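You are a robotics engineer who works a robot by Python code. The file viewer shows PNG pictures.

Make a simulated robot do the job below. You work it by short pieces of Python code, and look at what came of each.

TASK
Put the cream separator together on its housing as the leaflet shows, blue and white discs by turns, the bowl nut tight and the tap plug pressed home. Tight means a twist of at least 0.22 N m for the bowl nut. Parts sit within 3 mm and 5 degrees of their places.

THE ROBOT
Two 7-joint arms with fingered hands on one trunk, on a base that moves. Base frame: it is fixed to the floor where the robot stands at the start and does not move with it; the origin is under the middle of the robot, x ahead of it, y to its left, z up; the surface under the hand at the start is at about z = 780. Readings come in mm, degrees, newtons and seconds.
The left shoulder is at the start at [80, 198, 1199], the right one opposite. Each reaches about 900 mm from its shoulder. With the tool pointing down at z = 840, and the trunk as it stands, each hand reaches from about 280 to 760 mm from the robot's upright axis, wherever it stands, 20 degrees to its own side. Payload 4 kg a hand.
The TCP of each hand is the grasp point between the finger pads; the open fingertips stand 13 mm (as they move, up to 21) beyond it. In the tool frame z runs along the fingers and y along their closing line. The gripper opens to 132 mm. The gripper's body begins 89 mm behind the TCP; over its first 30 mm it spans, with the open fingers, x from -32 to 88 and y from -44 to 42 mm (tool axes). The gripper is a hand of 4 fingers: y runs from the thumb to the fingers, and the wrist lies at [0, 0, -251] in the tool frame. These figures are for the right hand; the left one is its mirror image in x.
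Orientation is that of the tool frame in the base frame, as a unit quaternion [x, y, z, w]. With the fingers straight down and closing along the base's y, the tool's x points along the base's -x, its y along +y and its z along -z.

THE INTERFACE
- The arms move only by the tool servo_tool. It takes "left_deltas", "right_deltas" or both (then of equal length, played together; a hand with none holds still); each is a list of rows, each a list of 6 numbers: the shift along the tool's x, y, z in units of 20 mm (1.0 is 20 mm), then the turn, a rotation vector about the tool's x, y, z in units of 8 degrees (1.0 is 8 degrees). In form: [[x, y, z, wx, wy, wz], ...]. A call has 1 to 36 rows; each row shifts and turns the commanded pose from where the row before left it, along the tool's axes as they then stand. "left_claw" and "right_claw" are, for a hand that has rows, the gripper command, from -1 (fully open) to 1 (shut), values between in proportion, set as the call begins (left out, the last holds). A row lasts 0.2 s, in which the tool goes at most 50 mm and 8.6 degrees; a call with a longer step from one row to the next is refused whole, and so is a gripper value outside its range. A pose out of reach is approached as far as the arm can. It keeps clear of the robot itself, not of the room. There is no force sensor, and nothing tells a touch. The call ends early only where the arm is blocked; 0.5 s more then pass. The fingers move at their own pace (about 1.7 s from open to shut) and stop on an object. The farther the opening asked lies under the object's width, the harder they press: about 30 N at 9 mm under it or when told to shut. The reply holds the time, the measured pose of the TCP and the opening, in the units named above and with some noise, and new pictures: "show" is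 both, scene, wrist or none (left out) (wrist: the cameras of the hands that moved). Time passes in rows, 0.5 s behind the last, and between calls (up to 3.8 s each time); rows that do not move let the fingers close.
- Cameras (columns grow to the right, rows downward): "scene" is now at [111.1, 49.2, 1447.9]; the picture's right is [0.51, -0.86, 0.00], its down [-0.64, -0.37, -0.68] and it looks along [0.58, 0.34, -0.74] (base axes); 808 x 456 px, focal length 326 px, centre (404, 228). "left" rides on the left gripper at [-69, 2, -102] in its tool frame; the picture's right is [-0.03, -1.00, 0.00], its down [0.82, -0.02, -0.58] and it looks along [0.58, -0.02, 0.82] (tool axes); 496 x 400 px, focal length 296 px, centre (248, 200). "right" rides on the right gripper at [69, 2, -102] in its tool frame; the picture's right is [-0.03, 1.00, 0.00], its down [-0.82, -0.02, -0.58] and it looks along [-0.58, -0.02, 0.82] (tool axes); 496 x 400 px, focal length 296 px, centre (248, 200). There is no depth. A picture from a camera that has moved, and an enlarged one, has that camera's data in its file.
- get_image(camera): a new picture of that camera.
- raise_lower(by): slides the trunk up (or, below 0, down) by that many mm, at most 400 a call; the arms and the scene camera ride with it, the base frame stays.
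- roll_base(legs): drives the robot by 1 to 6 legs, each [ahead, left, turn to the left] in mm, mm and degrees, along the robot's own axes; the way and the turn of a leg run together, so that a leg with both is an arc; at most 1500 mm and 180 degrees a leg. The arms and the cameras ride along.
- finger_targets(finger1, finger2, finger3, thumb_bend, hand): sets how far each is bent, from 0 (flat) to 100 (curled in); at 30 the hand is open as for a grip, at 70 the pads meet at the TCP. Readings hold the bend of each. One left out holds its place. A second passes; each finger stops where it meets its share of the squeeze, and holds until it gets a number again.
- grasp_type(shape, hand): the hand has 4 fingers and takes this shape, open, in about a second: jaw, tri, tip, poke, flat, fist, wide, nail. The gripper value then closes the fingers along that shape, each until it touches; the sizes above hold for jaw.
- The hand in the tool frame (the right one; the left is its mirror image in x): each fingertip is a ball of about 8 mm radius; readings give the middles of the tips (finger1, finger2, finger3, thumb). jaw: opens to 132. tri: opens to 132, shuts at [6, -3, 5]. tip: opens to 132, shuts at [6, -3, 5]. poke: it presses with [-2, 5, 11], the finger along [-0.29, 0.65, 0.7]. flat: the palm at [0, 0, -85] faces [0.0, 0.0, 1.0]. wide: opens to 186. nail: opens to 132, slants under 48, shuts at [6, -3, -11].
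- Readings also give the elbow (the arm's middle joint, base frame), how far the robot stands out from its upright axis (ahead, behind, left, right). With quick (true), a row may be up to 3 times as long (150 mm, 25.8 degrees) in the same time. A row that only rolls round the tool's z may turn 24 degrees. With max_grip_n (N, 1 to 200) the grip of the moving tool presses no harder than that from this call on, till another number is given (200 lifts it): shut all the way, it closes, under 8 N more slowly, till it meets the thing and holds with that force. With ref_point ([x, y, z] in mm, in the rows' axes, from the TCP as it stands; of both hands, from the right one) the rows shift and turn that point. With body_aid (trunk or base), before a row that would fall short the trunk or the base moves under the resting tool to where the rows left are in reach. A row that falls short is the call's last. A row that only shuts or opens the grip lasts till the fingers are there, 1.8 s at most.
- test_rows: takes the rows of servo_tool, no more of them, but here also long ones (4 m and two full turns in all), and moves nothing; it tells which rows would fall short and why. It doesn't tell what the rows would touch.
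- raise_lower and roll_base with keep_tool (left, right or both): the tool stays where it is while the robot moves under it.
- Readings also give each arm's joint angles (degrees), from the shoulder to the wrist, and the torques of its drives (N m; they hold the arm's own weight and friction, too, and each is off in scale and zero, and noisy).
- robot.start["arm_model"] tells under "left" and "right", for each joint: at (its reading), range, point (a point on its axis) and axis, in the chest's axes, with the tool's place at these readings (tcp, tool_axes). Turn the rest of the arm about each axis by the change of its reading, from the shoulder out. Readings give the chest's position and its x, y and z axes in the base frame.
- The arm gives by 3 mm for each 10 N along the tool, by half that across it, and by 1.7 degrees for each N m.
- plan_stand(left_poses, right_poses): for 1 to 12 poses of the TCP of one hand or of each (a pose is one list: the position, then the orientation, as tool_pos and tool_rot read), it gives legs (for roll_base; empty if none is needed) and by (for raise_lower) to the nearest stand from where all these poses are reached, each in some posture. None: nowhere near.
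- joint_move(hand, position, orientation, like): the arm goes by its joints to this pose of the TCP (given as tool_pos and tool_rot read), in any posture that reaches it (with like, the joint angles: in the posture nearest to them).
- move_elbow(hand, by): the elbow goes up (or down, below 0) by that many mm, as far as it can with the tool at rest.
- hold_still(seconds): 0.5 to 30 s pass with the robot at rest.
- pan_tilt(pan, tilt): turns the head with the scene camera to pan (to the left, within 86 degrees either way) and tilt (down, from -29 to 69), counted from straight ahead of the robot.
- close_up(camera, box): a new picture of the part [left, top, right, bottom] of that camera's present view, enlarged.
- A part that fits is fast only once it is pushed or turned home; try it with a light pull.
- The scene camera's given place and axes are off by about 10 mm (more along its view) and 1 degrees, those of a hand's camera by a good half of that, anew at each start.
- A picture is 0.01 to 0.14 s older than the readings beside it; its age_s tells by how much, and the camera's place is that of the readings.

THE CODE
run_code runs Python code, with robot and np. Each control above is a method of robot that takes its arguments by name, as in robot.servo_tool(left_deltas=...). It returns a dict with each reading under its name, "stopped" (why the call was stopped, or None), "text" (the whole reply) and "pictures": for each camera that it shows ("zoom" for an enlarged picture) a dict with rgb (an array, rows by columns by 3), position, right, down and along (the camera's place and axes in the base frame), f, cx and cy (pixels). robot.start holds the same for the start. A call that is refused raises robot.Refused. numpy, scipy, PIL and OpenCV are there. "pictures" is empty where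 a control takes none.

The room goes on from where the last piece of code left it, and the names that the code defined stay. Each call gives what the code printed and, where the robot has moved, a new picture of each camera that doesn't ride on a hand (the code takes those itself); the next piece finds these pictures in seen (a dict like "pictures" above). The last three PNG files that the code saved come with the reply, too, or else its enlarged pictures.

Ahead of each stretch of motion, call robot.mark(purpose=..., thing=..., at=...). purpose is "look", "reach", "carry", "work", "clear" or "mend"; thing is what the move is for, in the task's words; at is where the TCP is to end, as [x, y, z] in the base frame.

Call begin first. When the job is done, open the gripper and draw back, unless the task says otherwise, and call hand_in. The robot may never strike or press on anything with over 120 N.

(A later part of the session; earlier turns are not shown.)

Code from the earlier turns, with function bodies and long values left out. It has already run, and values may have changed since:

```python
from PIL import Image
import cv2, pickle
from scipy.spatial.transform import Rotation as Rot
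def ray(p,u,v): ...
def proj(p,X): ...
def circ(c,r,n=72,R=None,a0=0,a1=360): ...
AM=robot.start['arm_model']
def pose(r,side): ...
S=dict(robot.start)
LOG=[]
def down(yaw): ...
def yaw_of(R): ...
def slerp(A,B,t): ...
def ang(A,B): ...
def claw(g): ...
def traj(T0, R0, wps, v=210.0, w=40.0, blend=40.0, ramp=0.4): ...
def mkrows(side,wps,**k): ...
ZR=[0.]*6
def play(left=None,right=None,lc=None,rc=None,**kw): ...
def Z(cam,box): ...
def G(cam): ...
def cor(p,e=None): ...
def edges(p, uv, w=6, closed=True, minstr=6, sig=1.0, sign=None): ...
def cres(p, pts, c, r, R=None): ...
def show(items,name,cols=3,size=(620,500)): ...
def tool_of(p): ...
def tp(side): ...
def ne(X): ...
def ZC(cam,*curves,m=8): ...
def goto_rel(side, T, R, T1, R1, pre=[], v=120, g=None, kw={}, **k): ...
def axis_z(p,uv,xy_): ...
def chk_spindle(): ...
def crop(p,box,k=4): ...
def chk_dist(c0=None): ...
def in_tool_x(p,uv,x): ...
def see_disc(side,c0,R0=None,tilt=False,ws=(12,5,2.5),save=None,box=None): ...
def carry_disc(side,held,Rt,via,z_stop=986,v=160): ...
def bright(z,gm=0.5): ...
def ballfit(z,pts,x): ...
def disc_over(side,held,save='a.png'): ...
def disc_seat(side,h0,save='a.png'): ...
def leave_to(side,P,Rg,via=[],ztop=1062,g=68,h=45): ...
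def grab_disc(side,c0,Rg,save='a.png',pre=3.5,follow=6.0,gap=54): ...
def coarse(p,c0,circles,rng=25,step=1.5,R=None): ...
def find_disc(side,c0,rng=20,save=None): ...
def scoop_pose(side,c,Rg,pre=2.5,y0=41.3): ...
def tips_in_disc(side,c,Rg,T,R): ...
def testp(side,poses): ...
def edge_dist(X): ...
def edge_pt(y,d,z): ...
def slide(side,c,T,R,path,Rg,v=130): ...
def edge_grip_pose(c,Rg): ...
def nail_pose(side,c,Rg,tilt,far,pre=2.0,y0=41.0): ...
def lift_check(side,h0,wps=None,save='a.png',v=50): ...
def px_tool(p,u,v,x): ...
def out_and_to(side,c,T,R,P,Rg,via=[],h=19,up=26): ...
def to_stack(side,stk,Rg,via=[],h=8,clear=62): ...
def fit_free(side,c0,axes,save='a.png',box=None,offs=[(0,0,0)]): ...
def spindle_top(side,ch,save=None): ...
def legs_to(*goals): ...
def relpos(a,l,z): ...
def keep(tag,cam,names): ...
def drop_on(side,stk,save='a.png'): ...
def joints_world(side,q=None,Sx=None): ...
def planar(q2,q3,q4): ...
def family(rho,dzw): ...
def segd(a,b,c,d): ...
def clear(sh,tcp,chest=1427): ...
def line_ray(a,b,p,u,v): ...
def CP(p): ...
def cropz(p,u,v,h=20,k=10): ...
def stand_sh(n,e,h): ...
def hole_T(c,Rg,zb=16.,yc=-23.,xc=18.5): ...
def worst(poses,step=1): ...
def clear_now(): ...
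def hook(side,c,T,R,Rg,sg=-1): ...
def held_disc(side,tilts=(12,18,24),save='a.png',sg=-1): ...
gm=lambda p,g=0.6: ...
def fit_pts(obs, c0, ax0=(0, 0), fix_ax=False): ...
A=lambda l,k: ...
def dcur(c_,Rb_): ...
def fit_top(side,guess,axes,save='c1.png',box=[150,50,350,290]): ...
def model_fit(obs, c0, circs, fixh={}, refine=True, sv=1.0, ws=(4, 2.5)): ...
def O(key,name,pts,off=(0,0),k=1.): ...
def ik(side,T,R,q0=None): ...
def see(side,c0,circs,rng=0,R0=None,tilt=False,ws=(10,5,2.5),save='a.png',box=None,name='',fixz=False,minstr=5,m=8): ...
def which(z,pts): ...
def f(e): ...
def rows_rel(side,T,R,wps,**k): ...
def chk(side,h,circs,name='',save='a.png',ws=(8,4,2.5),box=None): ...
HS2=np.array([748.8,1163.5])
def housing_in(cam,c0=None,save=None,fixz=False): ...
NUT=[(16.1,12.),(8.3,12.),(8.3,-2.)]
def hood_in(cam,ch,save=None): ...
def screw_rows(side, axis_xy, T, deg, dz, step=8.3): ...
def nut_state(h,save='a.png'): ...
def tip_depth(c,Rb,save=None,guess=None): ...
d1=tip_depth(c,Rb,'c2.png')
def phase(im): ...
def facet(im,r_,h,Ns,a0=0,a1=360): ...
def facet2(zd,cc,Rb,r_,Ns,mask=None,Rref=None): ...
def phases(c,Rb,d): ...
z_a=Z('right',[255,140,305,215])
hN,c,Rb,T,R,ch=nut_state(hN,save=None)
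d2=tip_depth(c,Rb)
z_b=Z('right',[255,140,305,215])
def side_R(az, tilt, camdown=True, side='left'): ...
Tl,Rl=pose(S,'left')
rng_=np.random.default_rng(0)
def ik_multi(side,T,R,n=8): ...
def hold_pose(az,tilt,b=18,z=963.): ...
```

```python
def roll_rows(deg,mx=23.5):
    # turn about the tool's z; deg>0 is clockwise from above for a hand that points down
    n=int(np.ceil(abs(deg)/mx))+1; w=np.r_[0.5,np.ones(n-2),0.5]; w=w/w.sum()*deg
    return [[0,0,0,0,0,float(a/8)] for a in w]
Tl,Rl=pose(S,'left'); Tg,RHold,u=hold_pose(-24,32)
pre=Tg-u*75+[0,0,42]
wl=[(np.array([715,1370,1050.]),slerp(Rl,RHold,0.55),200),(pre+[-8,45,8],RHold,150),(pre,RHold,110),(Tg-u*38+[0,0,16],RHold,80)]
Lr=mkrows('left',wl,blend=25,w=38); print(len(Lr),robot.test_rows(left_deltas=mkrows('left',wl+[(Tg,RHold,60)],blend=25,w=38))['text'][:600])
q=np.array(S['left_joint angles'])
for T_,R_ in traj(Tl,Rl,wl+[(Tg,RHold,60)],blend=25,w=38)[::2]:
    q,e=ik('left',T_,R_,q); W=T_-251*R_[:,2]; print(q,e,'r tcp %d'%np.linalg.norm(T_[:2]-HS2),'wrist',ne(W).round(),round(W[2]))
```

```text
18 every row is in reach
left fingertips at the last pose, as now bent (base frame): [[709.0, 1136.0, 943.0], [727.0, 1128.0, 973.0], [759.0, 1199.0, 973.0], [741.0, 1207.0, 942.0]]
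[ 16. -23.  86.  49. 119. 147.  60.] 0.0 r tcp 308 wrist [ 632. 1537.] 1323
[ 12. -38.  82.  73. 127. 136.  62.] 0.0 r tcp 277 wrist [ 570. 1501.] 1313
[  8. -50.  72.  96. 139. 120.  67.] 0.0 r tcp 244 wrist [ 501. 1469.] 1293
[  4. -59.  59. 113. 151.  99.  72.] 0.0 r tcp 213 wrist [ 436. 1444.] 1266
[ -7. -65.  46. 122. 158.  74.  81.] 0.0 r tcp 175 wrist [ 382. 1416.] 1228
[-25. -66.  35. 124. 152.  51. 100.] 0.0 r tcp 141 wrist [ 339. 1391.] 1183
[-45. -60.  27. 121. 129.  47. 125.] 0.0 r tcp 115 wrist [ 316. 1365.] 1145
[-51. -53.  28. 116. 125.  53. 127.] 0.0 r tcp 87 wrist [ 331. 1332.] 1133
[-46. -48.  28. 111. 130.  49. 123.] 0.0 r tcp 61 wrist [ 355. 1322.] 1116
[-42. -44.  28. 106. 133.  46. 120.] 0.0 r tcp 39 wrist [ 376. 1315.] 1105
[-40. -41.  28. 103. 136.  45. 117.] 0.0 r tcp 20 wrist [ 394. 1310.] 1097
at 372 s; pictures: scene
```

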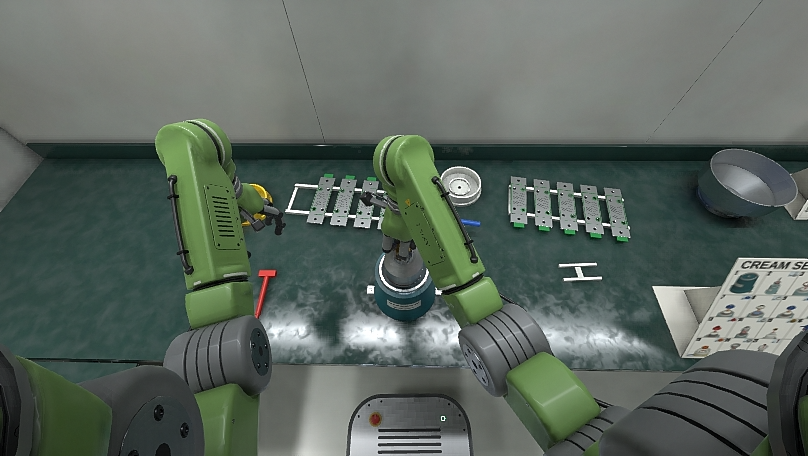

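```python
def hand_pts(side,yo=74):
    sx=1 if side=='right' else -1; P=[]
    for x in (-18,18):
        for sg in (-1,1):
            for y,z,r_ in ((yo,5,9),(yo+(74-yo)*0.27,-14,10),(yo*0.5+36,-42,13),(36,-85,14)): P.append((x,sg*y,z,r_))
    for x in (-32,32):
        for y in (-44,44):
            for z in (-89,-140,-200): P.append((sx*x,y,z,0))
    for y in (-20,20):
        for z in (-89,-125): P.append((sx*88,y,z,0))
    return np.array(P,float)
def env(z,zt):
    d=z-zt
    rr=np.select([z<920,z<933,z<979,z<1002,d<-20,d<15,d<40,d<85,d<135],[85,63,46,46-(z-979),24,40,52,66,98],60)
    return rr
zt=1036; hp=hand_pts('left'); m_=[]
for T_,R_ in traj(Tl,Rl,wl+[(Tg,RHold,60)],blend=25,w=38):
    X=T_+hp[:,:3]@R_.T; m_.append(min(np.min(np.linalg.norm(X[:,:2]-HS2,axis=1)-hp[:,3]*np.sqrt(max(0,1-k_*k_))-env(X[:,2]+k_*hp[:,3],zt)) for k_ in (-1,-.7,0,.7)))
print(np.round(m_))
if min(m_)>8:
    T,R=tp('right'); Ts,Rs=pose(S,'right'); yw=yaw_of(R); T1=np.r_[(c[:2]+ch[:2])/2,c[2]+12-6+5]
    Rr=[ZR]*3+rows_rel('right',T,R,[(T1,down(yw),20)],w=14)+roll_rows(-322)
    robot.mark(purpose='reach',thing='hood, to hold the bowl for the nut',at=list(map(float,Tg)))
    r=play(left=Lr,right=Rr,lc=-1,rc=claw(36)); print(S['right_joint angles'],S['left_joint angles'])
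    c,Rb,T,R=see('right',c,NUT[:2],tilt=True,name='nut',ws=(14,6,2.5))
    pg=G('left'); show([(pg,[],[circ([*HS2,932.8+45.2],45.9),circ([*HS2,932],61.25)])],'b.png',size=(744,600))
```

```text
[132. 126. 121.  98.  90.  78.  67.  49.  41.  34.  43.  53.  59.  58.  56.  53.  45.  34.  26.  22.  19.  19.]
[-28.9, -18.9, 89.1, 35.1, 130.5, 133.2, -137.6] [-46.8, -46.7, 26.2, 112.7, 129.6, 51.9, 121.4]
nut [ 748.6 1165.  1023.5] err 0.15 n 135 in tool [-0.2 -0.8  7.7] tilt [ 0.  -0.1]
at 378 s; pictures: scene, a.png, b.png
```

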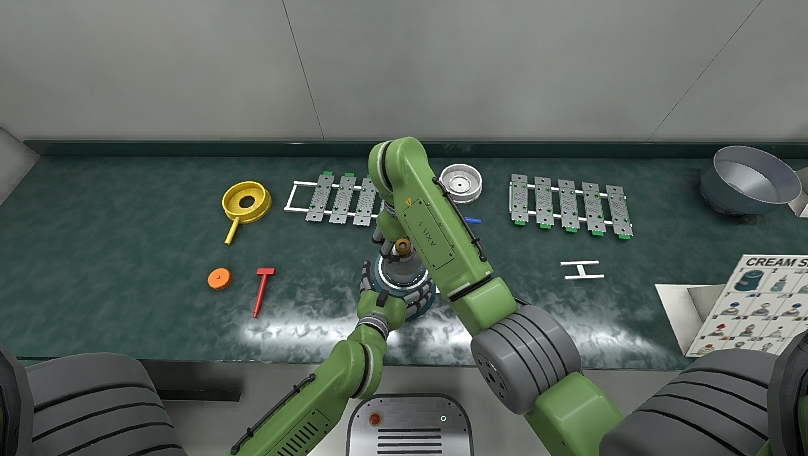

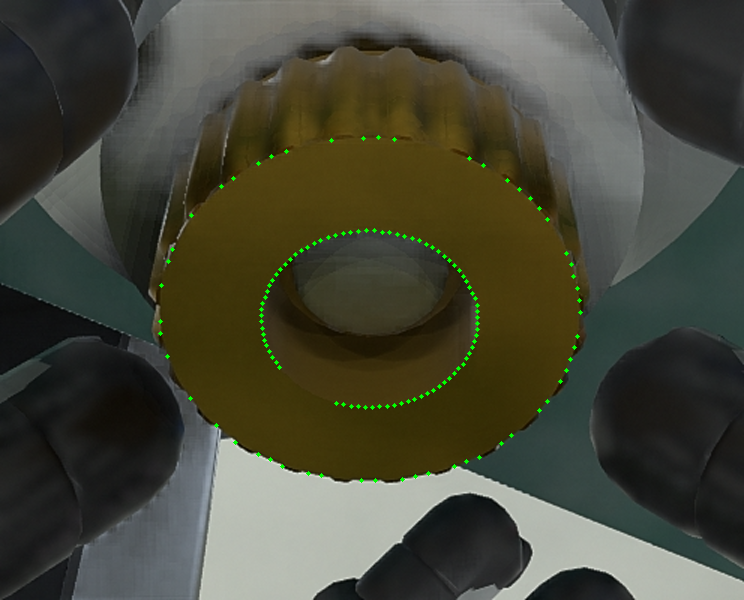

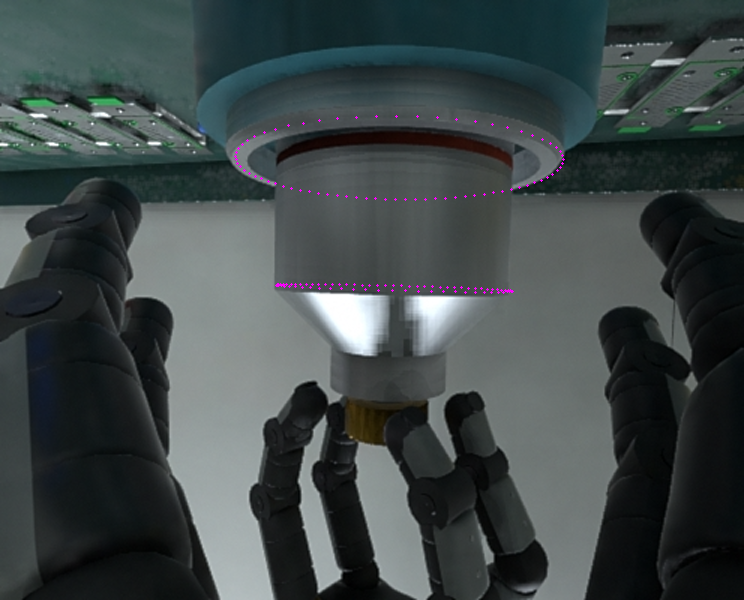

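```python
Tl,Rl=tp('left'); T,R=tp('right')
r=play(left=rows_rel('left',Tl,Rl,[(Tg+[0,0,0.5],RHold,55)]),right=rows_rel('right',T,R,[(np.r_[c[:2],c[2]+9.2],R,8)]))
print(S['right_joint angles'],S["right joints allow a turn about the tool's z of"])
pg=G('left'); Tl,Rl=tool_of(pg); print(Tl-Tg); show([(pg,[],[circ([*HS2,932.8+45.2],45.9),circ([*HS2,932],61.25)])],'b.png',size=(744,600))
r=play(left=[ZR],lc=1,max_grip_n=15); print(S['left_fingertips'])
pg=G('left'); show([(gm(pg,.7),[],[])],'c1.png',size=(744,600))
zs_=Z('scene',[355,225,455,325]); Image.fromarray(gm(zs_,.7)['rgb']).save('c2.png')
```

```text
[-29.1, -18.6, 88.9, 36.2, 129.2, 135.3, -138.8] [330.0, -30.0]
[-0.2  0.2  1.4]
[[-18.2, 43.7, 4.7], [17.6, 50.9, 5.5], [18.2, -49.6, 6.5], [-19.5, -43.2, 4.3]]
at 383 s; pictures: scene, b.png, c1.png, c2.png
```

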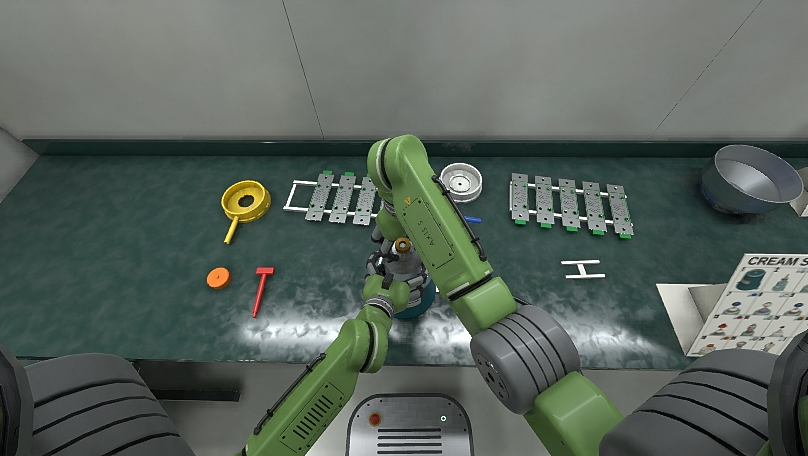

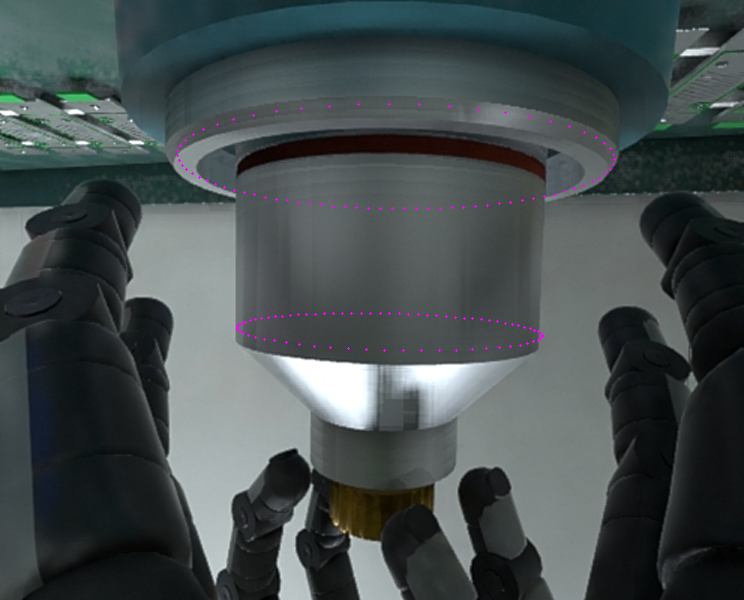

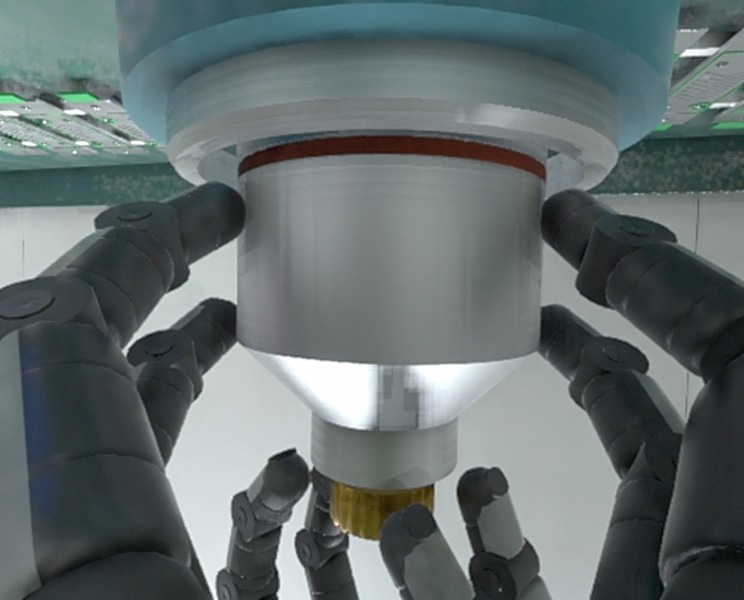

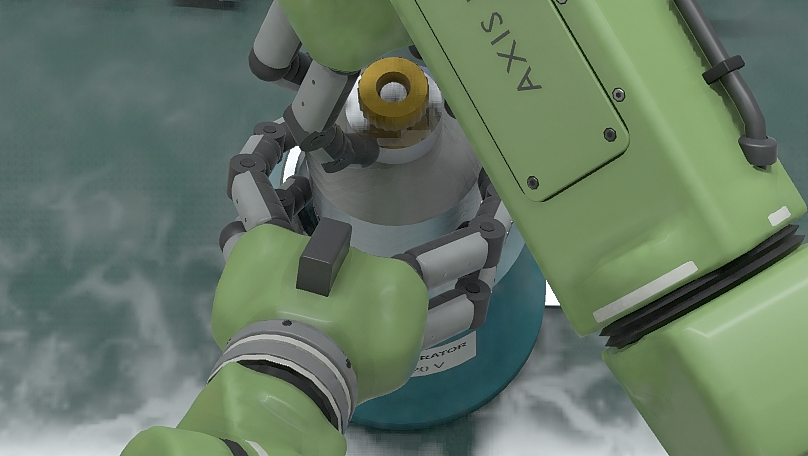

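```python
robot.mark(purpose='work',thing='bowl nut',at=[748.8,1163.5,1030])
r=play(right=[ZR],rc=1,max_grip_n=10); print(S['right_fingertips'])
Lr=mkrows('left',[(pose(S,'left')[0]-[0,0,2.5],pose(S,'left')[1],10)])
r=play(left=Lr,right=[[0,0,0.03,0,0,0]]+roll_rows(302))
T,R=tp('right'); hN=(R.T@(c-T)*[0,0,1]+[0,0,1.],np.diag([1,-1,-1.]))
hN,c,Rb,T,R,ch=nut_state(hN); d3=tip_depth(c,Rb,'c1.png'); print(S['left_fingertips'])
```

```text
[[17.7, 14.4, 4.3], [-18.0, 12.3, 4.3], [-18.2, -12.3, 4.8], [19.5, -11.6, 5.0]]
nut [ 748.  1165.3 1023.5] err 0.20 n 178 in tool [0.  0.4 8.4] tilt [-0.6  0.6]
   moved in hand [ 0.   0.4 -1.1]
nut over housing [-0.6  0.6 91.5] q7 148.8 tq [-3.07, 16.56, 20.6, 9.16, 0.16, 0.48, -0.14] [[18.0, 13.1, 4.5], [-19.1, 10.2, 3.7], [-18.6, -10.7, 4.2], [19.3, -10.9, 4.9]]
tip below nut top 5.88 r 6.26 n 54
[[-17.2, 43.6, 5.3], [17.7, 50.4, 6.4], [17.9, -49.7, 4.9], [-18.9, -43.6, 4.3]]
at 388 s; pictures: scene, a.png, c1.png
```

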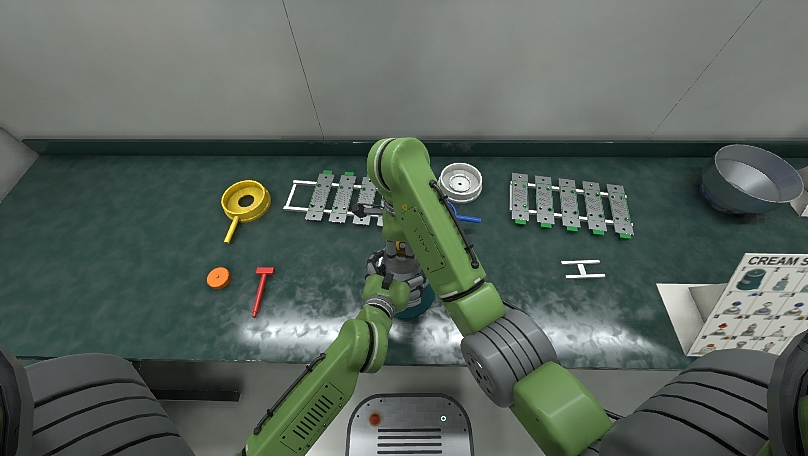

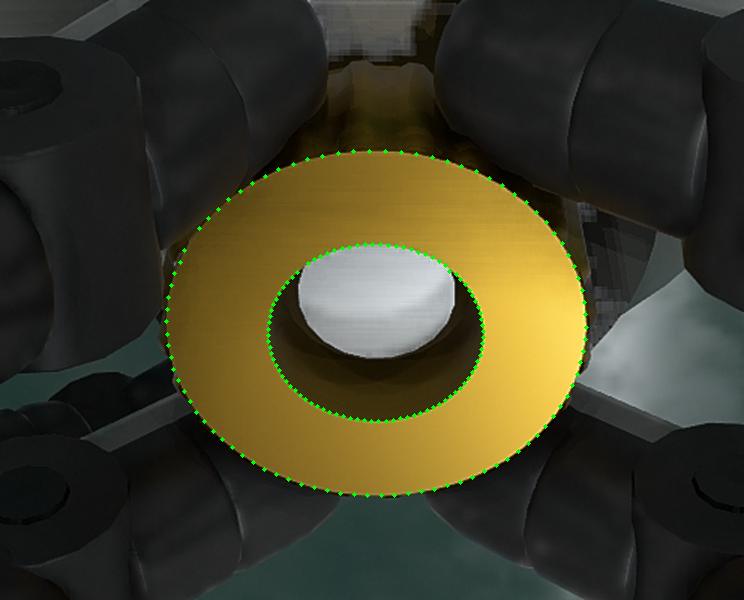

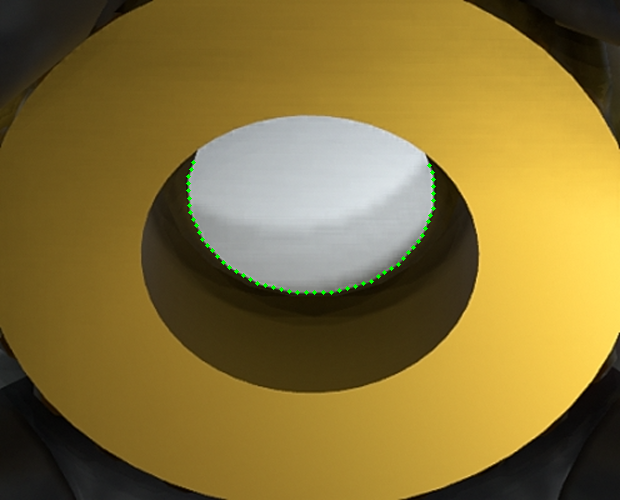

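```python
KEY="right joints allow a turn about the tool's z of"
def stroke(deg=None,force=10):
    global hN,c,Rb,T,R,ch
    back=min(330,-S[KEY][1]-8) if deg is None else deg
    r=play(right=[ZR]+roll_rows(-back),rc=claw(35))
    fw=min(330,S[KEY][0]-10) if deg is None else deg
    r=play(right=[ZR]+roll_rows(fw),rc=1,max_grip_n=force)
    hN,c,Rb,T,R,ch=nut_state(hN); d=tip_depth(c,Rb,'c1.png'); print('back',back,'fw',fw,'t',S['t']); return d
print(S[KEY])
ds=[d3]
for i in range(3):
    ds.append(stroke())
    if ds[-1] is None or ds[-2]-ds[-1]<0.9: break
print(ds)
zn_=ZC('left',circ([*HS2,1022],28)); show([(gm(zn_,.7),[],[])],'c2.png',size=(744,600))
```

```text
[30.0, -330.0]
nut [ 748.7 1164.  1021. ] err 0.17 n 178 in tool [ 0.6  1.7 10. ] tilt [-0.2  0.3]
   moved in hand [0.6 1.3 1.6]
nut over housing [ 0.   0.2 90. ] q7 152.1 tq [-2.01, 15.87, 19.54, 9.5, 0.02, 0.12, -0.08] [[17.1, 14.7, 5.0], [-18.4, 12.0, 4.1], [-18.3, -9.6, 4.1], [18.7, -12.3, 4.5]]
tip below nut top 4.53 r 6.26 n 63
back 322.0 fw 330 t 397.9
nut [ 748.6 1164.7 1020.1] err 0.21 n 157 in tool [-0.4  0.2 11.1] tilt [-0.3  0.1]
   moved in hand [-1.  -1.5  1.1]
nut over housing [-0.2 -0.3 88.5] q7 153.3 tq [-1.7, 16.21, 21.54, 10.0, -0.15, 0.21, -0.16] [[18.3, 11.8, 4.7], [-17.9, 12.5, 3.7], [-17.2, -11.2, 5.3], [20.2, -9.1, 4.6]]
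tip below nut top 3.23 r 6.27 n 76
back 330 fw 330 t 409.2
nut [ 740.3 1168.  1028.4] err 0.47 n 21 in tool [-0.5 -1.4 13.7] tilt [ 1.8 -5.8]
   moved in hand [-0.1 -1.6  2.6]
nut over housing [-7.8  4.3 97.9] q7 154.3 tq [-2.49, 9.87, 13.24, 5.08, 0.0, 0.1, -0.21] [[18.2, 3.3, 1.7], [-18.1, 3.4, 1.7], [-18.4, -6.8, 2.6], [19.5, -7.1, 4.0]]
tip below nut top 5.44 r 6.24 n 18
back 330 fw 330 t 418.4
[np.float64(5.884602607240138), np.float64(4.530890957207882), np.float64(3.227960566412655), np.float64(5.437664025075596)]
at 420 s; pictures: scene, a.png, c1.png, c2.png
```

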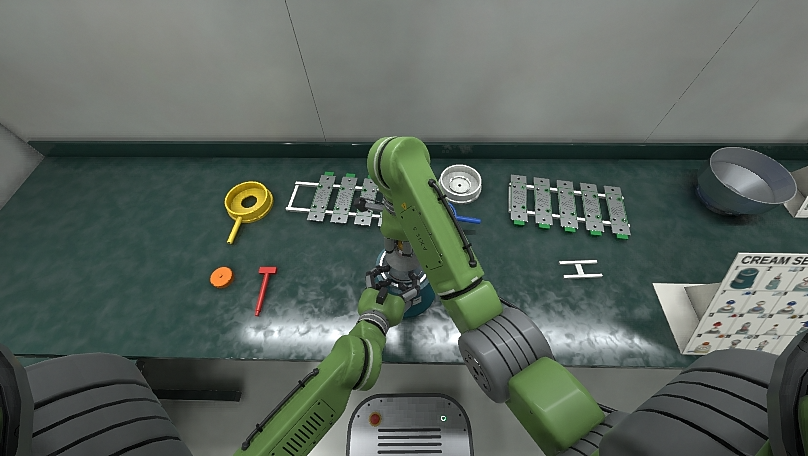

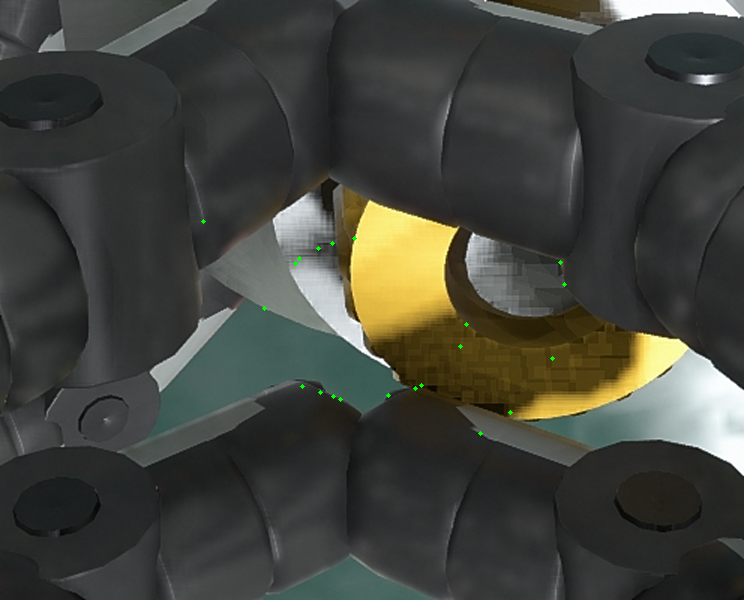

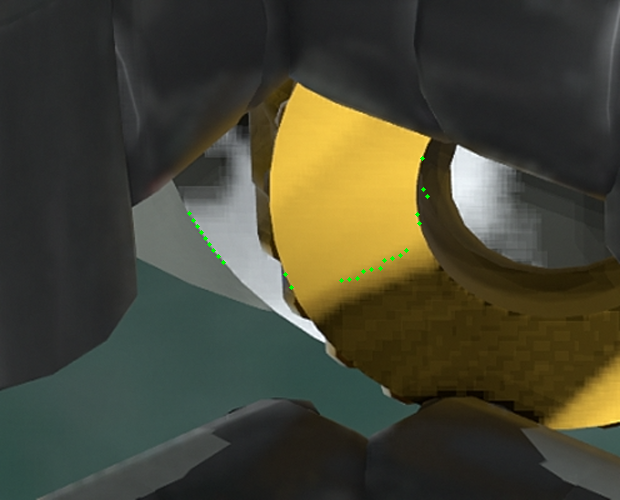

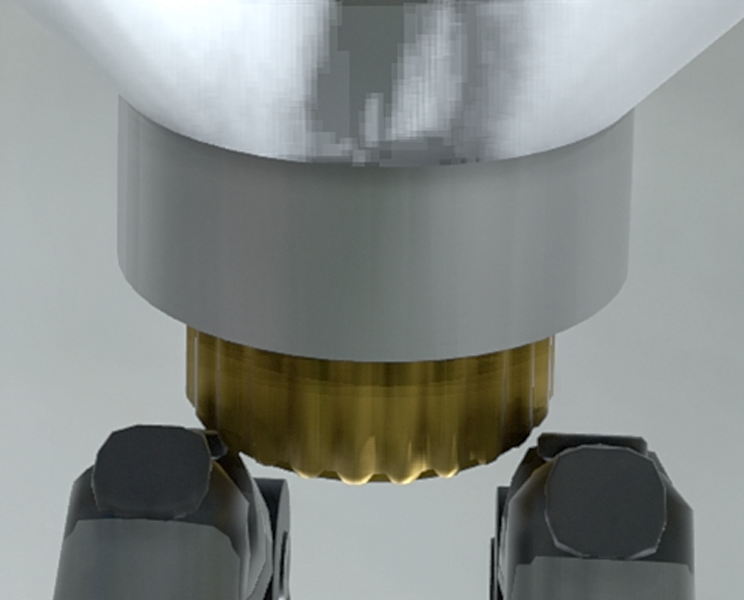

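```python
for l in LOG[-7:]: print(l['t'],l['stopped'],l['right_tool_pos'],round(yaw_of(pose(l,'right')[1])),np.degrees(pose(l,'right')[1][:2,2]).round(1),l['right_joint angles'],l['right_joint torques'],l['chest position'],l['left_tool_pos'])
print(S['text'])
pg=G('left'); show([(gm(pg,.7),[],[]),(gm(G('right'),.7),[],[])],'c1.png',size=(744,600))
zs_=Z('scene',[355,225,455,325]); Image.fromarray(gm(zs_,.7)['rgb']).save('c2.png')
```

```text
388.3 None [747.1, 1164.4, 1031.9] -102 [ 0.3 -0.2] [-29.1, -11.2, 67.6, 58.9, 114.6, 153.8, 148.8] [-3.07, 16.56, 20.6, 9.16, 0.16, 0.48, -0.14] [303.9, 1214.5, 1413.9] [731.6, 1171.9, 962.8]
393.2 None [748.3, 1164.5, 1035.7] -139 [ 0.3 -0.2] [-29.0, -18.1, 87.5, 38.1, 127.9, 137.0, -160.4] [-2.4, 10.81, 19.62, 7.68, 0.01, 0.36, -0.15] [301.9, 1213.4, 1413.7] [731.5, 1172.0, 962.8]
397.9 None [747.0, 1163.3, 1032.2] -109 [ 0.1 -0.1] [-28.9, -9.0, 62.8, 62.7, 110.7, 158.5, 152.1] [-2.01, 15.87, 19.54, 9.5, 0.02, 0.12, -0.08] [303.1, 1212.7, 1415.7] [731.2, 1172.1, 962.4]
403.6 None [749.4, 1163.7, 1035.3] -140 [ 0.4 -0.2] [-28.9, -18.4, 88.9, 36.0, 129.4, 135.0, -158.9] [-1.84, 12.38, 18.68, 8.82, 0.0, 0.18, -0.19] [303.6, 1214.3, 1416.3] [729.4, 1172.6, 963.7]
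409.2 None [749.5, 1163.2, 1033.5] -109 [ 0.2 -0.1] [-28.8, -8.7, 61.7, 63.1, 112.1, 156.9, 153.3] [-1.7, 16.21, 21.54, 10.0, -0.15, 0.21, -0.16] [303.7, 1213.5, 1419.3] [729.3, 1172.7, 963.5]
413.7 None [748.6, 1165.4, 1035.0] -139 [ 0.3 -0.2] [-28.9, -18.6, 88.9, 35.5, 130.2, 133.7, -158.2] [-1.96, 11.94, 18.46, 8.9, -0.06, 0.14, -0.09] [302.0, 1213.5, 1418.8] [729.2, 1172.7, 963.6]
418.4 None [740.8, 1168.2, 1041.9] -110 [ 0.8 -0.1] [-28.7, -8.5, 62.0, 62.6, 112.7, 156.3, 154.3] [-2.49, 9.87, 13.24, 5.08, 0.0, 0.1, -0.21] [288.6, 1218.3, 1423.2] [711.0, 1181.2, 961.6]
t: 418.4
left_tool_pos: [711.0, 1181.2, 961.6]
left_tool_rot: [0.856, -0.184, 0.472, 0.101]
left_finger_gap: 43.8
left_shape: jaw
left_bend: [69.0, 53.0, 54.0, 59.0]
left_fingertips: [[-18.3, 13.9, -1.0], [18.7, 37.2, 3.0], [18.2, -36.9, 2.7], [-18.2, -18.9, 1.0]]
left_joint angles: [-41.0, -37.6, 18.1, 111.1, 136.3, 47.7, 115.5]
left_joint torques: [5.04, 23.73, 12.75, 9.07, -2.15, -2.87, -0.52]
left_elbow: [323.3, 1492.8, 1119.9]
right_tool_pos: [740.8, 1168.2, 1041.9]
right_tool_rot: [0.817, 0.576, 0.005, 0.005]
right_finger_gap: 6.1
right_shape: jaw
right_bend: [73.0, 73.0, 71.0, 69.0]
right_fingertips: [[18.2, 3.3, 1.7], [-18.1, 3.4, 1.7], [-18.4, -6.8, 2.6], [19.5, -7.1, 4.0]]
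right_joint angles: [-28.7, -8.5, 62.0, 62.6, 112.7, 156.3, 154.3]
right_joint torques: [-2.49, 9.87, 13.24, 5.08, 0.0, 0.1, -0.21]
right_elbow: [478.6, 1052.8, 1186.6]
right joints allow a turn about the tool's z of: [20.0, -340.0]
trunk travel left (down, up): [-830.0, 10.0]
robot x, y, heading: [300.8, 1212.9, -6.7]
stands out: [498.0, 276.0, 352.0, 286.0]
chest position: [288.6, 1218.3, 1423.2]
chest axes: [[0.9927, -0.1202, 0.0095], [0.1202, 0.9927, -0.0025], [-0.0091, 0.0036, 1.0]]
head pan, tilt: [0.0, 58.0]
at 425 s; pictures: c1.png, c2.png
```

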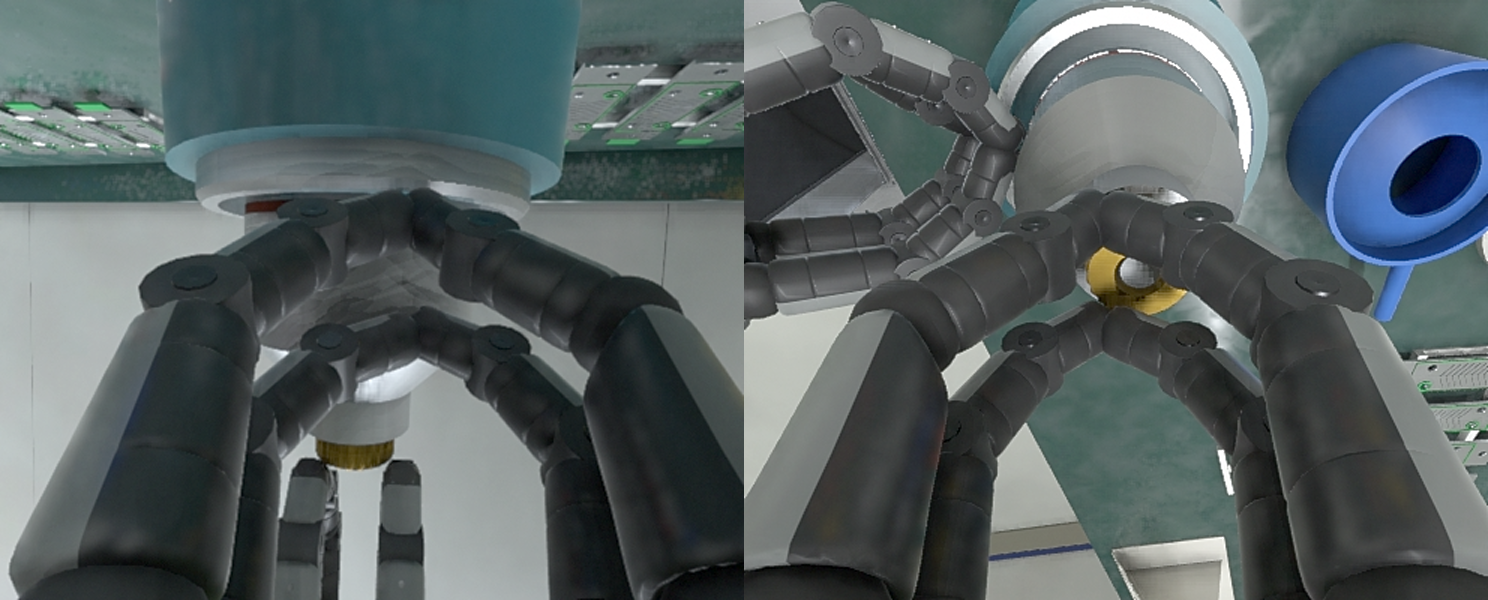

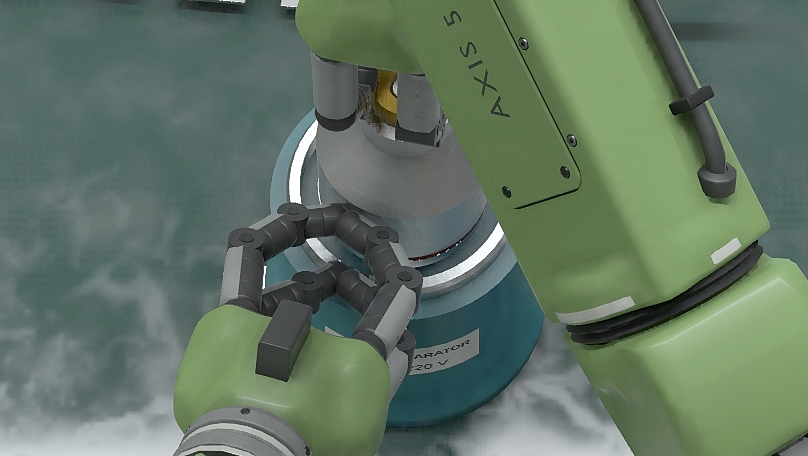

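```python
Tl,Rl=tp('left'); T,R=tp('right'); print('left now',Tl,'held at',Tg,'diff',Tl-Tg,'turn',np.degrees(Rot.from_matrix(Rl@RHold.T).as_rotvec()).round(1)); print('right now',T,np.degrees(R[:2,2]))
print('scene cam',np.round(G('scene')['position']))
ch,e1,zh,g1=housing_in('right',save='a.png'); print(ch,e1)
zh=ZC('right',circ(ch+[0,0,46],48),circ(ch+[0,0,85],26),m=2)
cs,Rbs,_,_=see('scene',np.r_[HS2,933.5],[(45.9,45.2),(23.5,67.8),(46,0)],name='hood/scene',save='b.png',ws=(12,6,2.5),tilt=True,minstr=4); chs,e1,_,_=housing_in('scene'); print(chs,cs-chs)
```

```text
left now [ 698.  1194.2  960.8] held at [ 732.4 1170.8  963. ] diff [-34.4  23.4  -2.2] turn [-1.  -0.4  0.4]
right now [ 744.7 1166.8 1043.6] [ 0.6 -0.3]
scene cam [ 401. 1206. 1659.]
[ 749.4 1164.1  932.3] 0.17349380532510023
hood/scene [ 751.3 1163.3  924.8] err 0.50 n 55 in tool [ 751.3 1163.3  924.8] tilt [4.6 0.3]
[ 747.6 1164.   932.9] [ 3.7 -0.7 -8.1]
at 430 s; pictures: a.png, b.png
```

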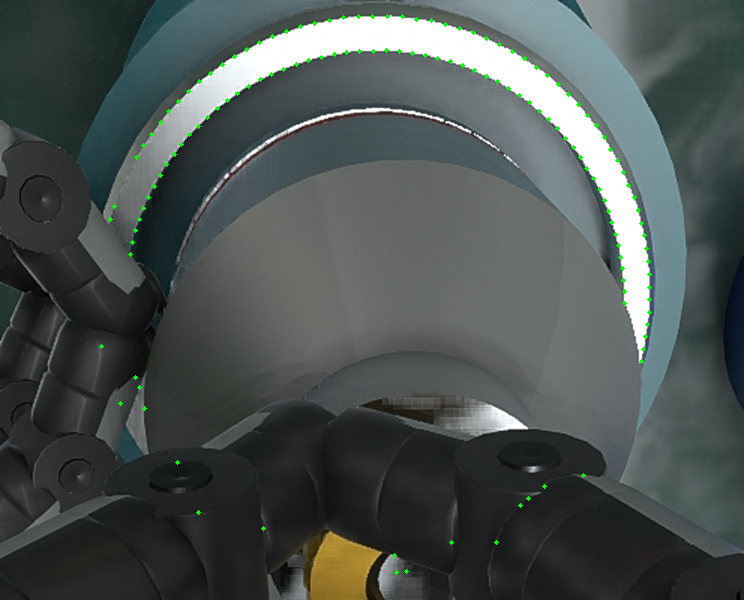

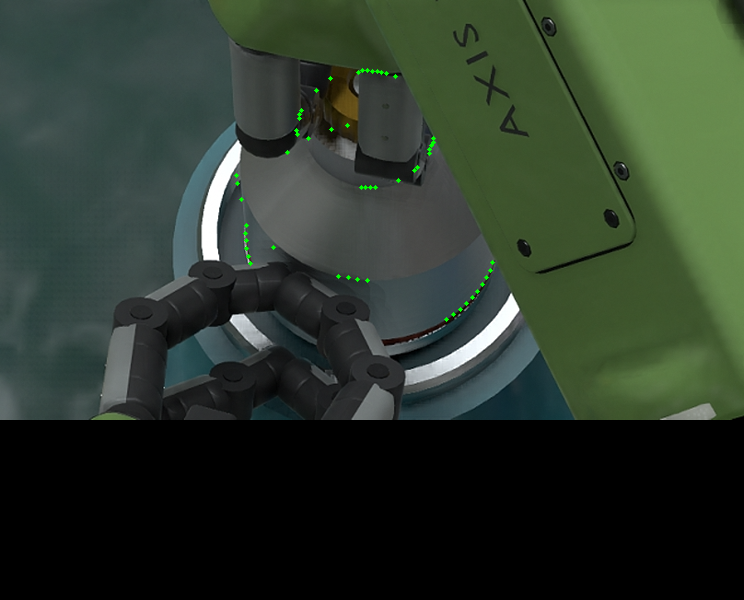

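```python
robot.mark(purpose='mend',thing='bowl nut and hood',at=[748.8,1163.5,1050])
Tl,Rl=tp('left'); T,R=tp('right')
Lr=[[*(Rl.T@(-u*10))/20,0,0,0]]*2+[ZR]*2; Rr=[[0,0,-0.35,0,0,0]]*2+[ZR]*2
r=play(left=Lr,right=Rr,rc=claw(35))
for k_ in ('left_tool_pos','right_tool_pos','chest position','chest axes','left_joint torques','right_joint torques','left_fingertips','stopped'): print(k_,S[k_])
ch,e1,zh,g1=housing_in('right'); cs,Rbs,T,R=see('right',ch+[0,0,1],[(45.9,45.2),(23.5,67.8),(23.5,84),(46,0)],name='hood',save='b.png',ws=(10,5,2.5),tilt=True,minstr=4); print(cs-ch)
```

```text
left_tool_pos [689.2, 1195.1, 957.9]
right_tool_pos [747.8, 1165.0, 1055.6]
chest position [303.6, 1212.5, 1424.2]
chest axes [[0.9927, -0.1203, -0.001], [0.1203, 0.9927, -0.0006], [0.001, 0.0005, 1.0]]
left_joint torques [1.23, -1.03, 3.76, 5.52, -0.5, -0.62, -0.47]
right_joint torques [-2.24, 14.07, 17.12, 8.12, -0.04, 0.14, -0.2]
left_fingertips [[-18.3, 1.9, 2.7], [18.5, -0.5, 1.5], [17.5, -8.9, 2.0], [-18.4, -4.7, 5.3]]
stopped None
hood [ 749.2 1164.2  933.6] err 0.29 n 186 in tool [ -0.9   0.6 120.7] tilt [ 0.  -0.3]
[-0.  -0.6  1.8]
at 432 s; pictures: scene, b.png
```

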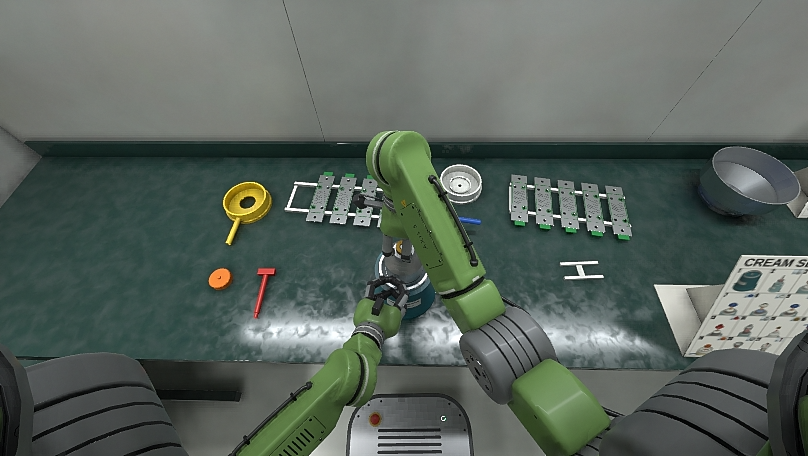

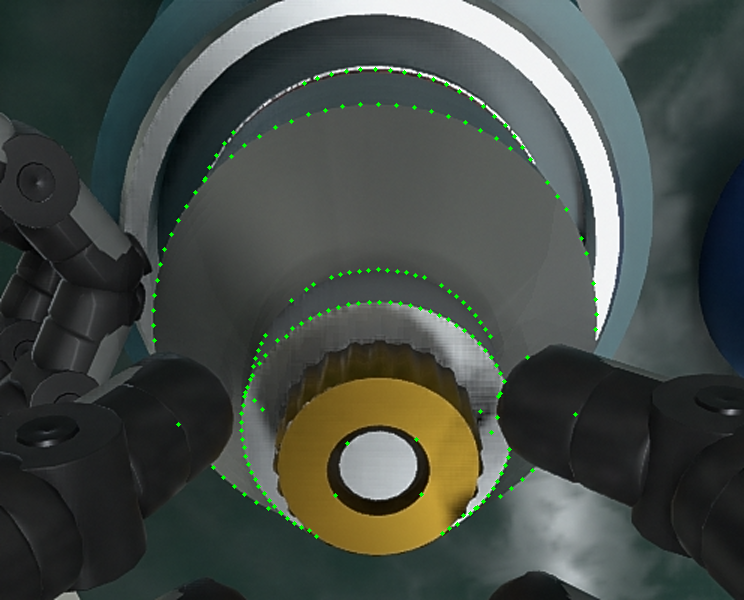

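```python
import inspect
ps=G('scene'); pl=G('left'); pr=G('right')
Image.fromarray(cv2.resize(ps['rgb'],None,fx=2,fy=2,interpolation=cv2.INTER_CUBIC)).save('a.png')
show([(pl,[],[]),(pr,[],[])],'b.png',cols=2,size=(744,600))
zs=ZC('scene',circ([*HS2,900],130),circ([*HS2,1100],100)); Image.fromarray(zs['rgb']).save('c.png')
print(Tg,RHold,u, HS2)
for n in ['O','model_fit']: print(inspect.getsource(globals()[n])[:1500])
```

```text
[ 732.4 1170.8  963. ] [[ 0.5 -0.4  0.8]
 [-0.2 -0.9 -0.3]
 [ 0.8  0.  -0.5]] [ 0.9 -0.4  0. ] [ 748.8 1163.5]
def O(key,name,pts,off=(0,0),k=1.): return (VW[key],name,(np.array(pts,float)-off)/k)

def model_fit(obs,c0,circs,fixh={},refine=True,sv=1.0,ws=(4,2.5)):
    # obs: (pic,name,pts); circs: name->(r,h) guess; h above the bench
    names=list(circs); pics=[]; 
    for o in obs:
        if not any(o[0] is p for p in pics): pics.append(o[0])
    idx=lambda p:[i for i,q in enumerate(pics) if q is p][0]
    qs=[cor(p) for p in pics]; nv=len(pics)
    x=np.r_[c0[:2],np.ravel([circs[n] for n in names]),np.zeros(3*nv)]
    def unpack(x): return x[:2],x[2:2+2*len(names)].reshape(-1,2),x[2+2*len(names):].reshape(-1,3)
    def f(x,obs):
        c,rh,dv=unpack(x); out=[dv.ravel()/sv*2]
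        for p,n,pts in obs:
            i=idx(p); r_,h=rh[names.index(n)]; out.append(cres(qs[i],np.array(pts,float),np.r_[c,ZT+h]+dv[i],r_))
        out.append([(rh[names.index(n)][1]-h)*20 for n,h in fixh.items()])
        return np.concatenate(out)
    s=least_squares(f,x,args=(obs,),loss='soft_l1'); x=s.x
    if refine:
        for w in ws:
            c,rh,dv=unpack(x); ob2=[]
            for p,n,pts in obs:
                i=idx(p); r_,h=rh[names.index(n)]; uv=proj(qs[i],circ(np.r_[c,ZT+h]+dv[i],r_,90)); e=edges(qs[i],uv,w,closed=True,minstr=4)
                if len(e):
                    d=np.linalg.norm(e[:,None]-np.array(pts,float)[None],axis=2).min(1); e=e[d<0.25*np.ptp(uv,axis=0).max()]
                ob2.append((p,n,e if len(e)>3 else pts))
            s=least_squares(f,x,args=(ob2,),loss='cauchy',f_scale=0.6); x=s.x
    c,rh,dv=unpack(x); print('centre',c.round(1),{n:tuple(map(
at 432 s; pictures: a.png, b.png, c.png
```

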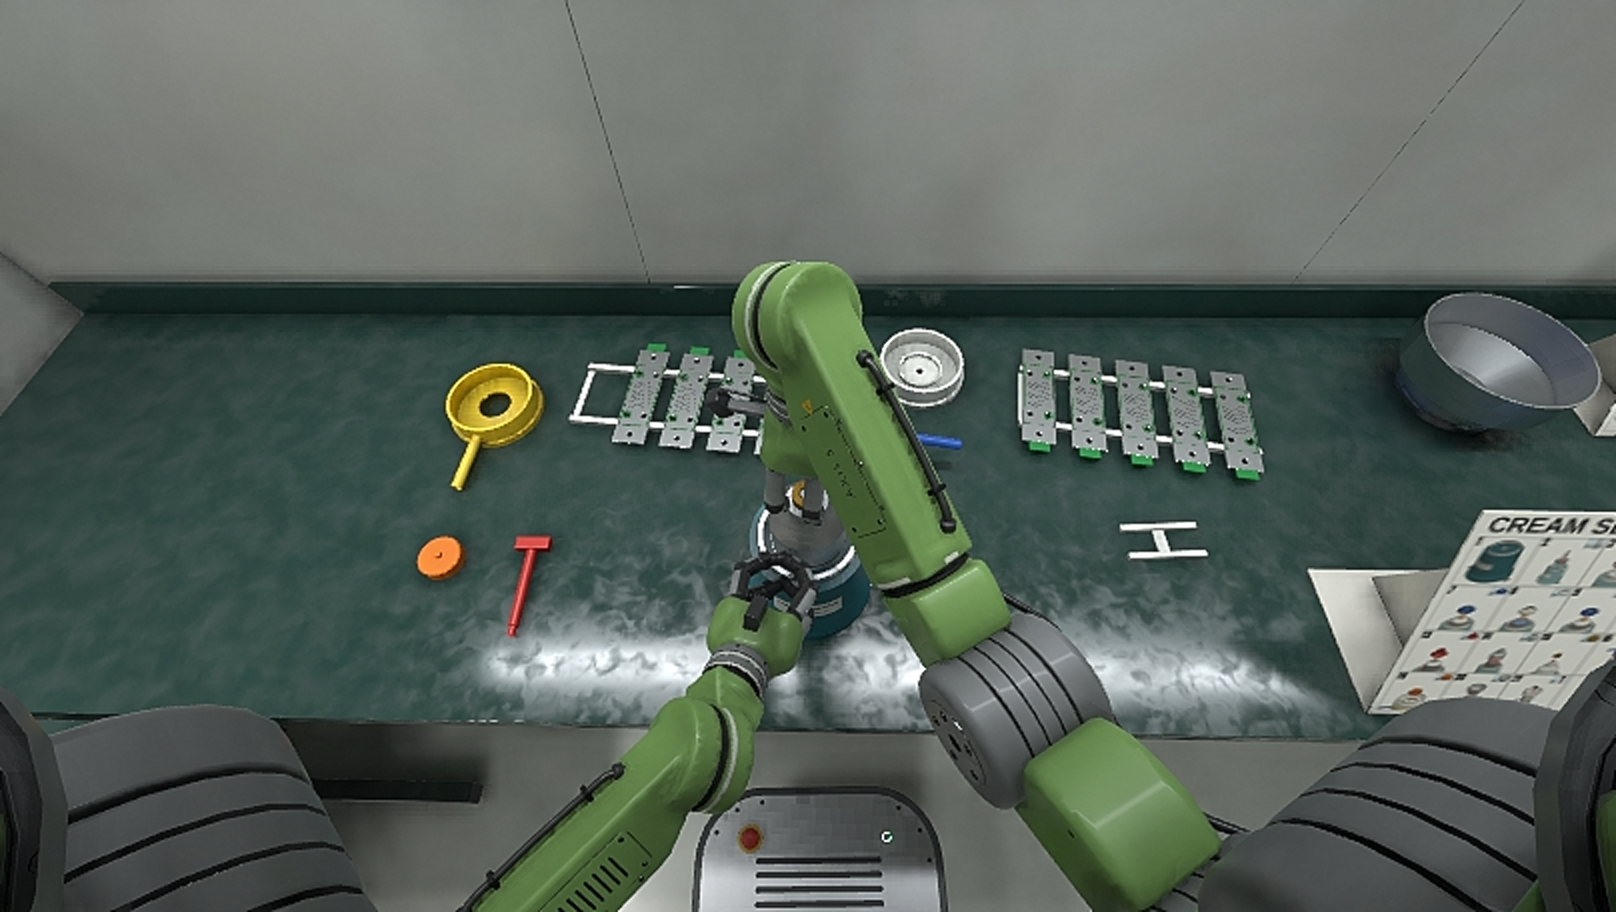

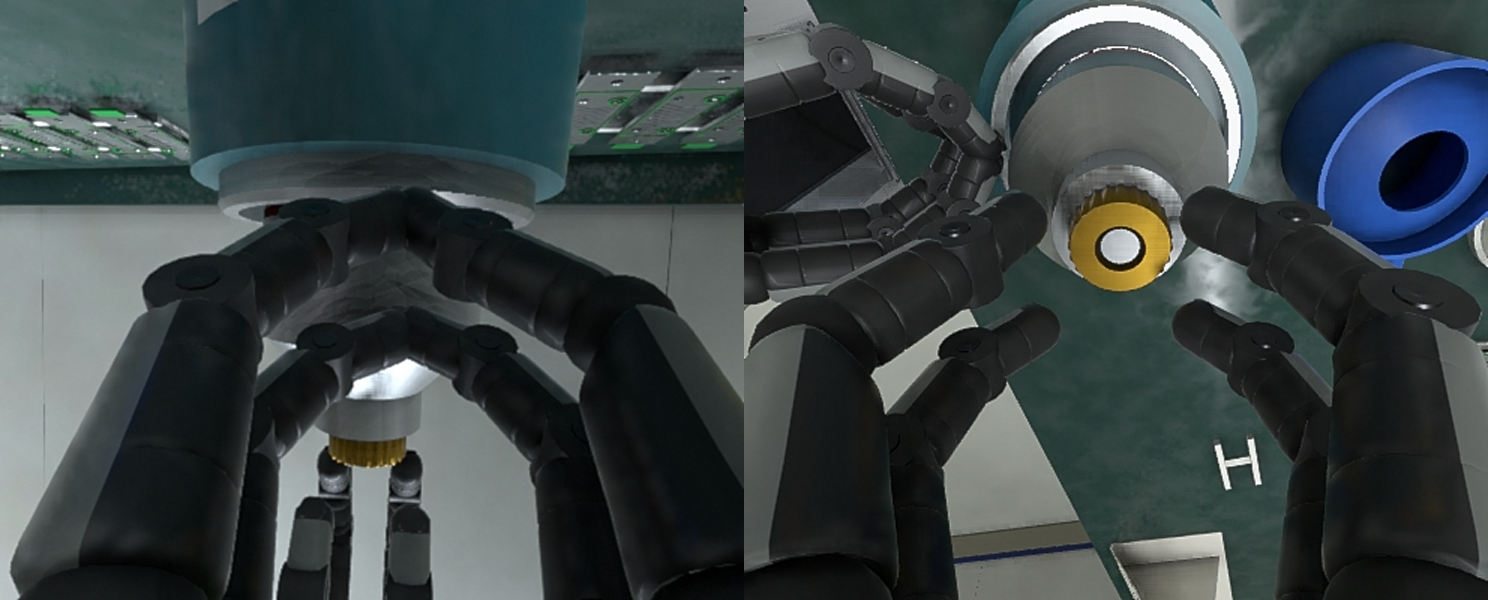

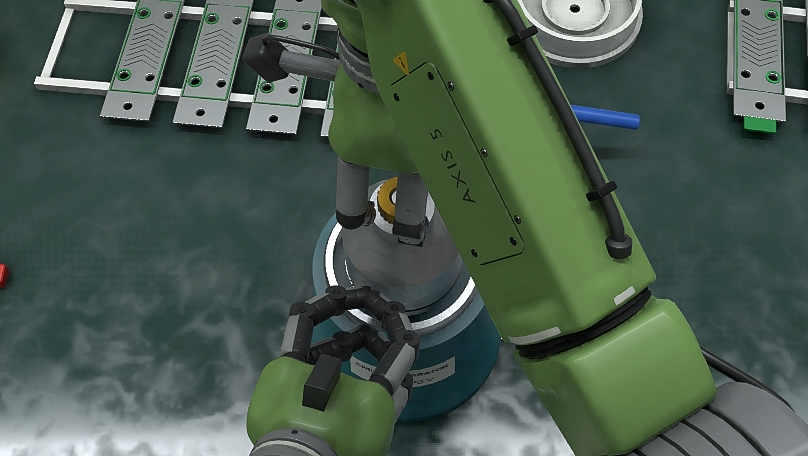

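```python
ch,e1,zh,g1=housing_in('right'); print('housing',ch,e1)
c,Rb,T,R=see('right',ch+[0,0,88],NUT[:2],name='nut',ws=(14,6,2.5),save='a.png')
print('nut over housing',(c-ch).round(1),'TCP over housing',(T-ch).round(1))
d=tip_depth(c,Rb,'c1.png',guess=9.5)
Tg2,RH2,u2=hold_pose(-24,32,b=3)
P=hand_pts('left',54); W=Tg2+P[:,:3]@RH2.T; rr=np.hypot(*(W[:,:2]-HS2).T); cl=rr-P[:,3]-env(W[:,2],1033)
print(np.c_[P[:,:3],W[:,2],rr,cl][np.argsort(cl)][:12].round(1))
print(ik('left',Tg2,RH2))
rr_=robot.get_image(camera='left'); print([k for k in rr_.keys()])
Tl,Rl=tp('left'); print(Tl,pose(S,'left')[0])
```

```text
housing [ 749.2 1164.8  931.9] 0.14267687775935578
nut [ 749.4 1164.2 1019.2] err 0.22 n 171 in tool [-0.7  1.5 35.1] tilt [0. 0.]
nut over housing [ 0.2 -0.6 87.4] TCP over housing [ -1.3   0.7 122.5]
tip below nut top 1.87 r 6.27 n 90
[[ -18.   -54.     5.   945.1   54.6   -0.4]
 [ -18.    54.     5.   945.1   54.6   -0.4]
 [  18.   -54.     5.   975.6   55.1    0.1]
 [  18.    54.     5.   975.6   55.1    0.1]
 [ -18.   -59.4  -14.   955.2   64.2    8.2]
 [ -18.    59.4  -14.   955.2   64.2    8.2]
 [  18.   -59.4  -14.   985.7   59.6   10.3]
 [  18.    59.4  -14.   985.7   59.6   10.3]
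 [ -18.    63.   -42.   970.    79.3   20.3]
 [ -18.   -63.   -42.   970.    79.3   20.3]
 [  18.    36.   -85.  1023.3   74.8   20.8]
 [  18.   -36.   -85.  1023.3   74.8   20.8]]
(array([-38., -33.,  19., 108., 141.,  47., 110.]), 0.0)
['stopped', 'text', 'taken', 'pictures']
[ 689.9 1193.   958.2] [ 689.2 1195.1  957.9]
at 432 s; pictures: a.png, c1.png
```

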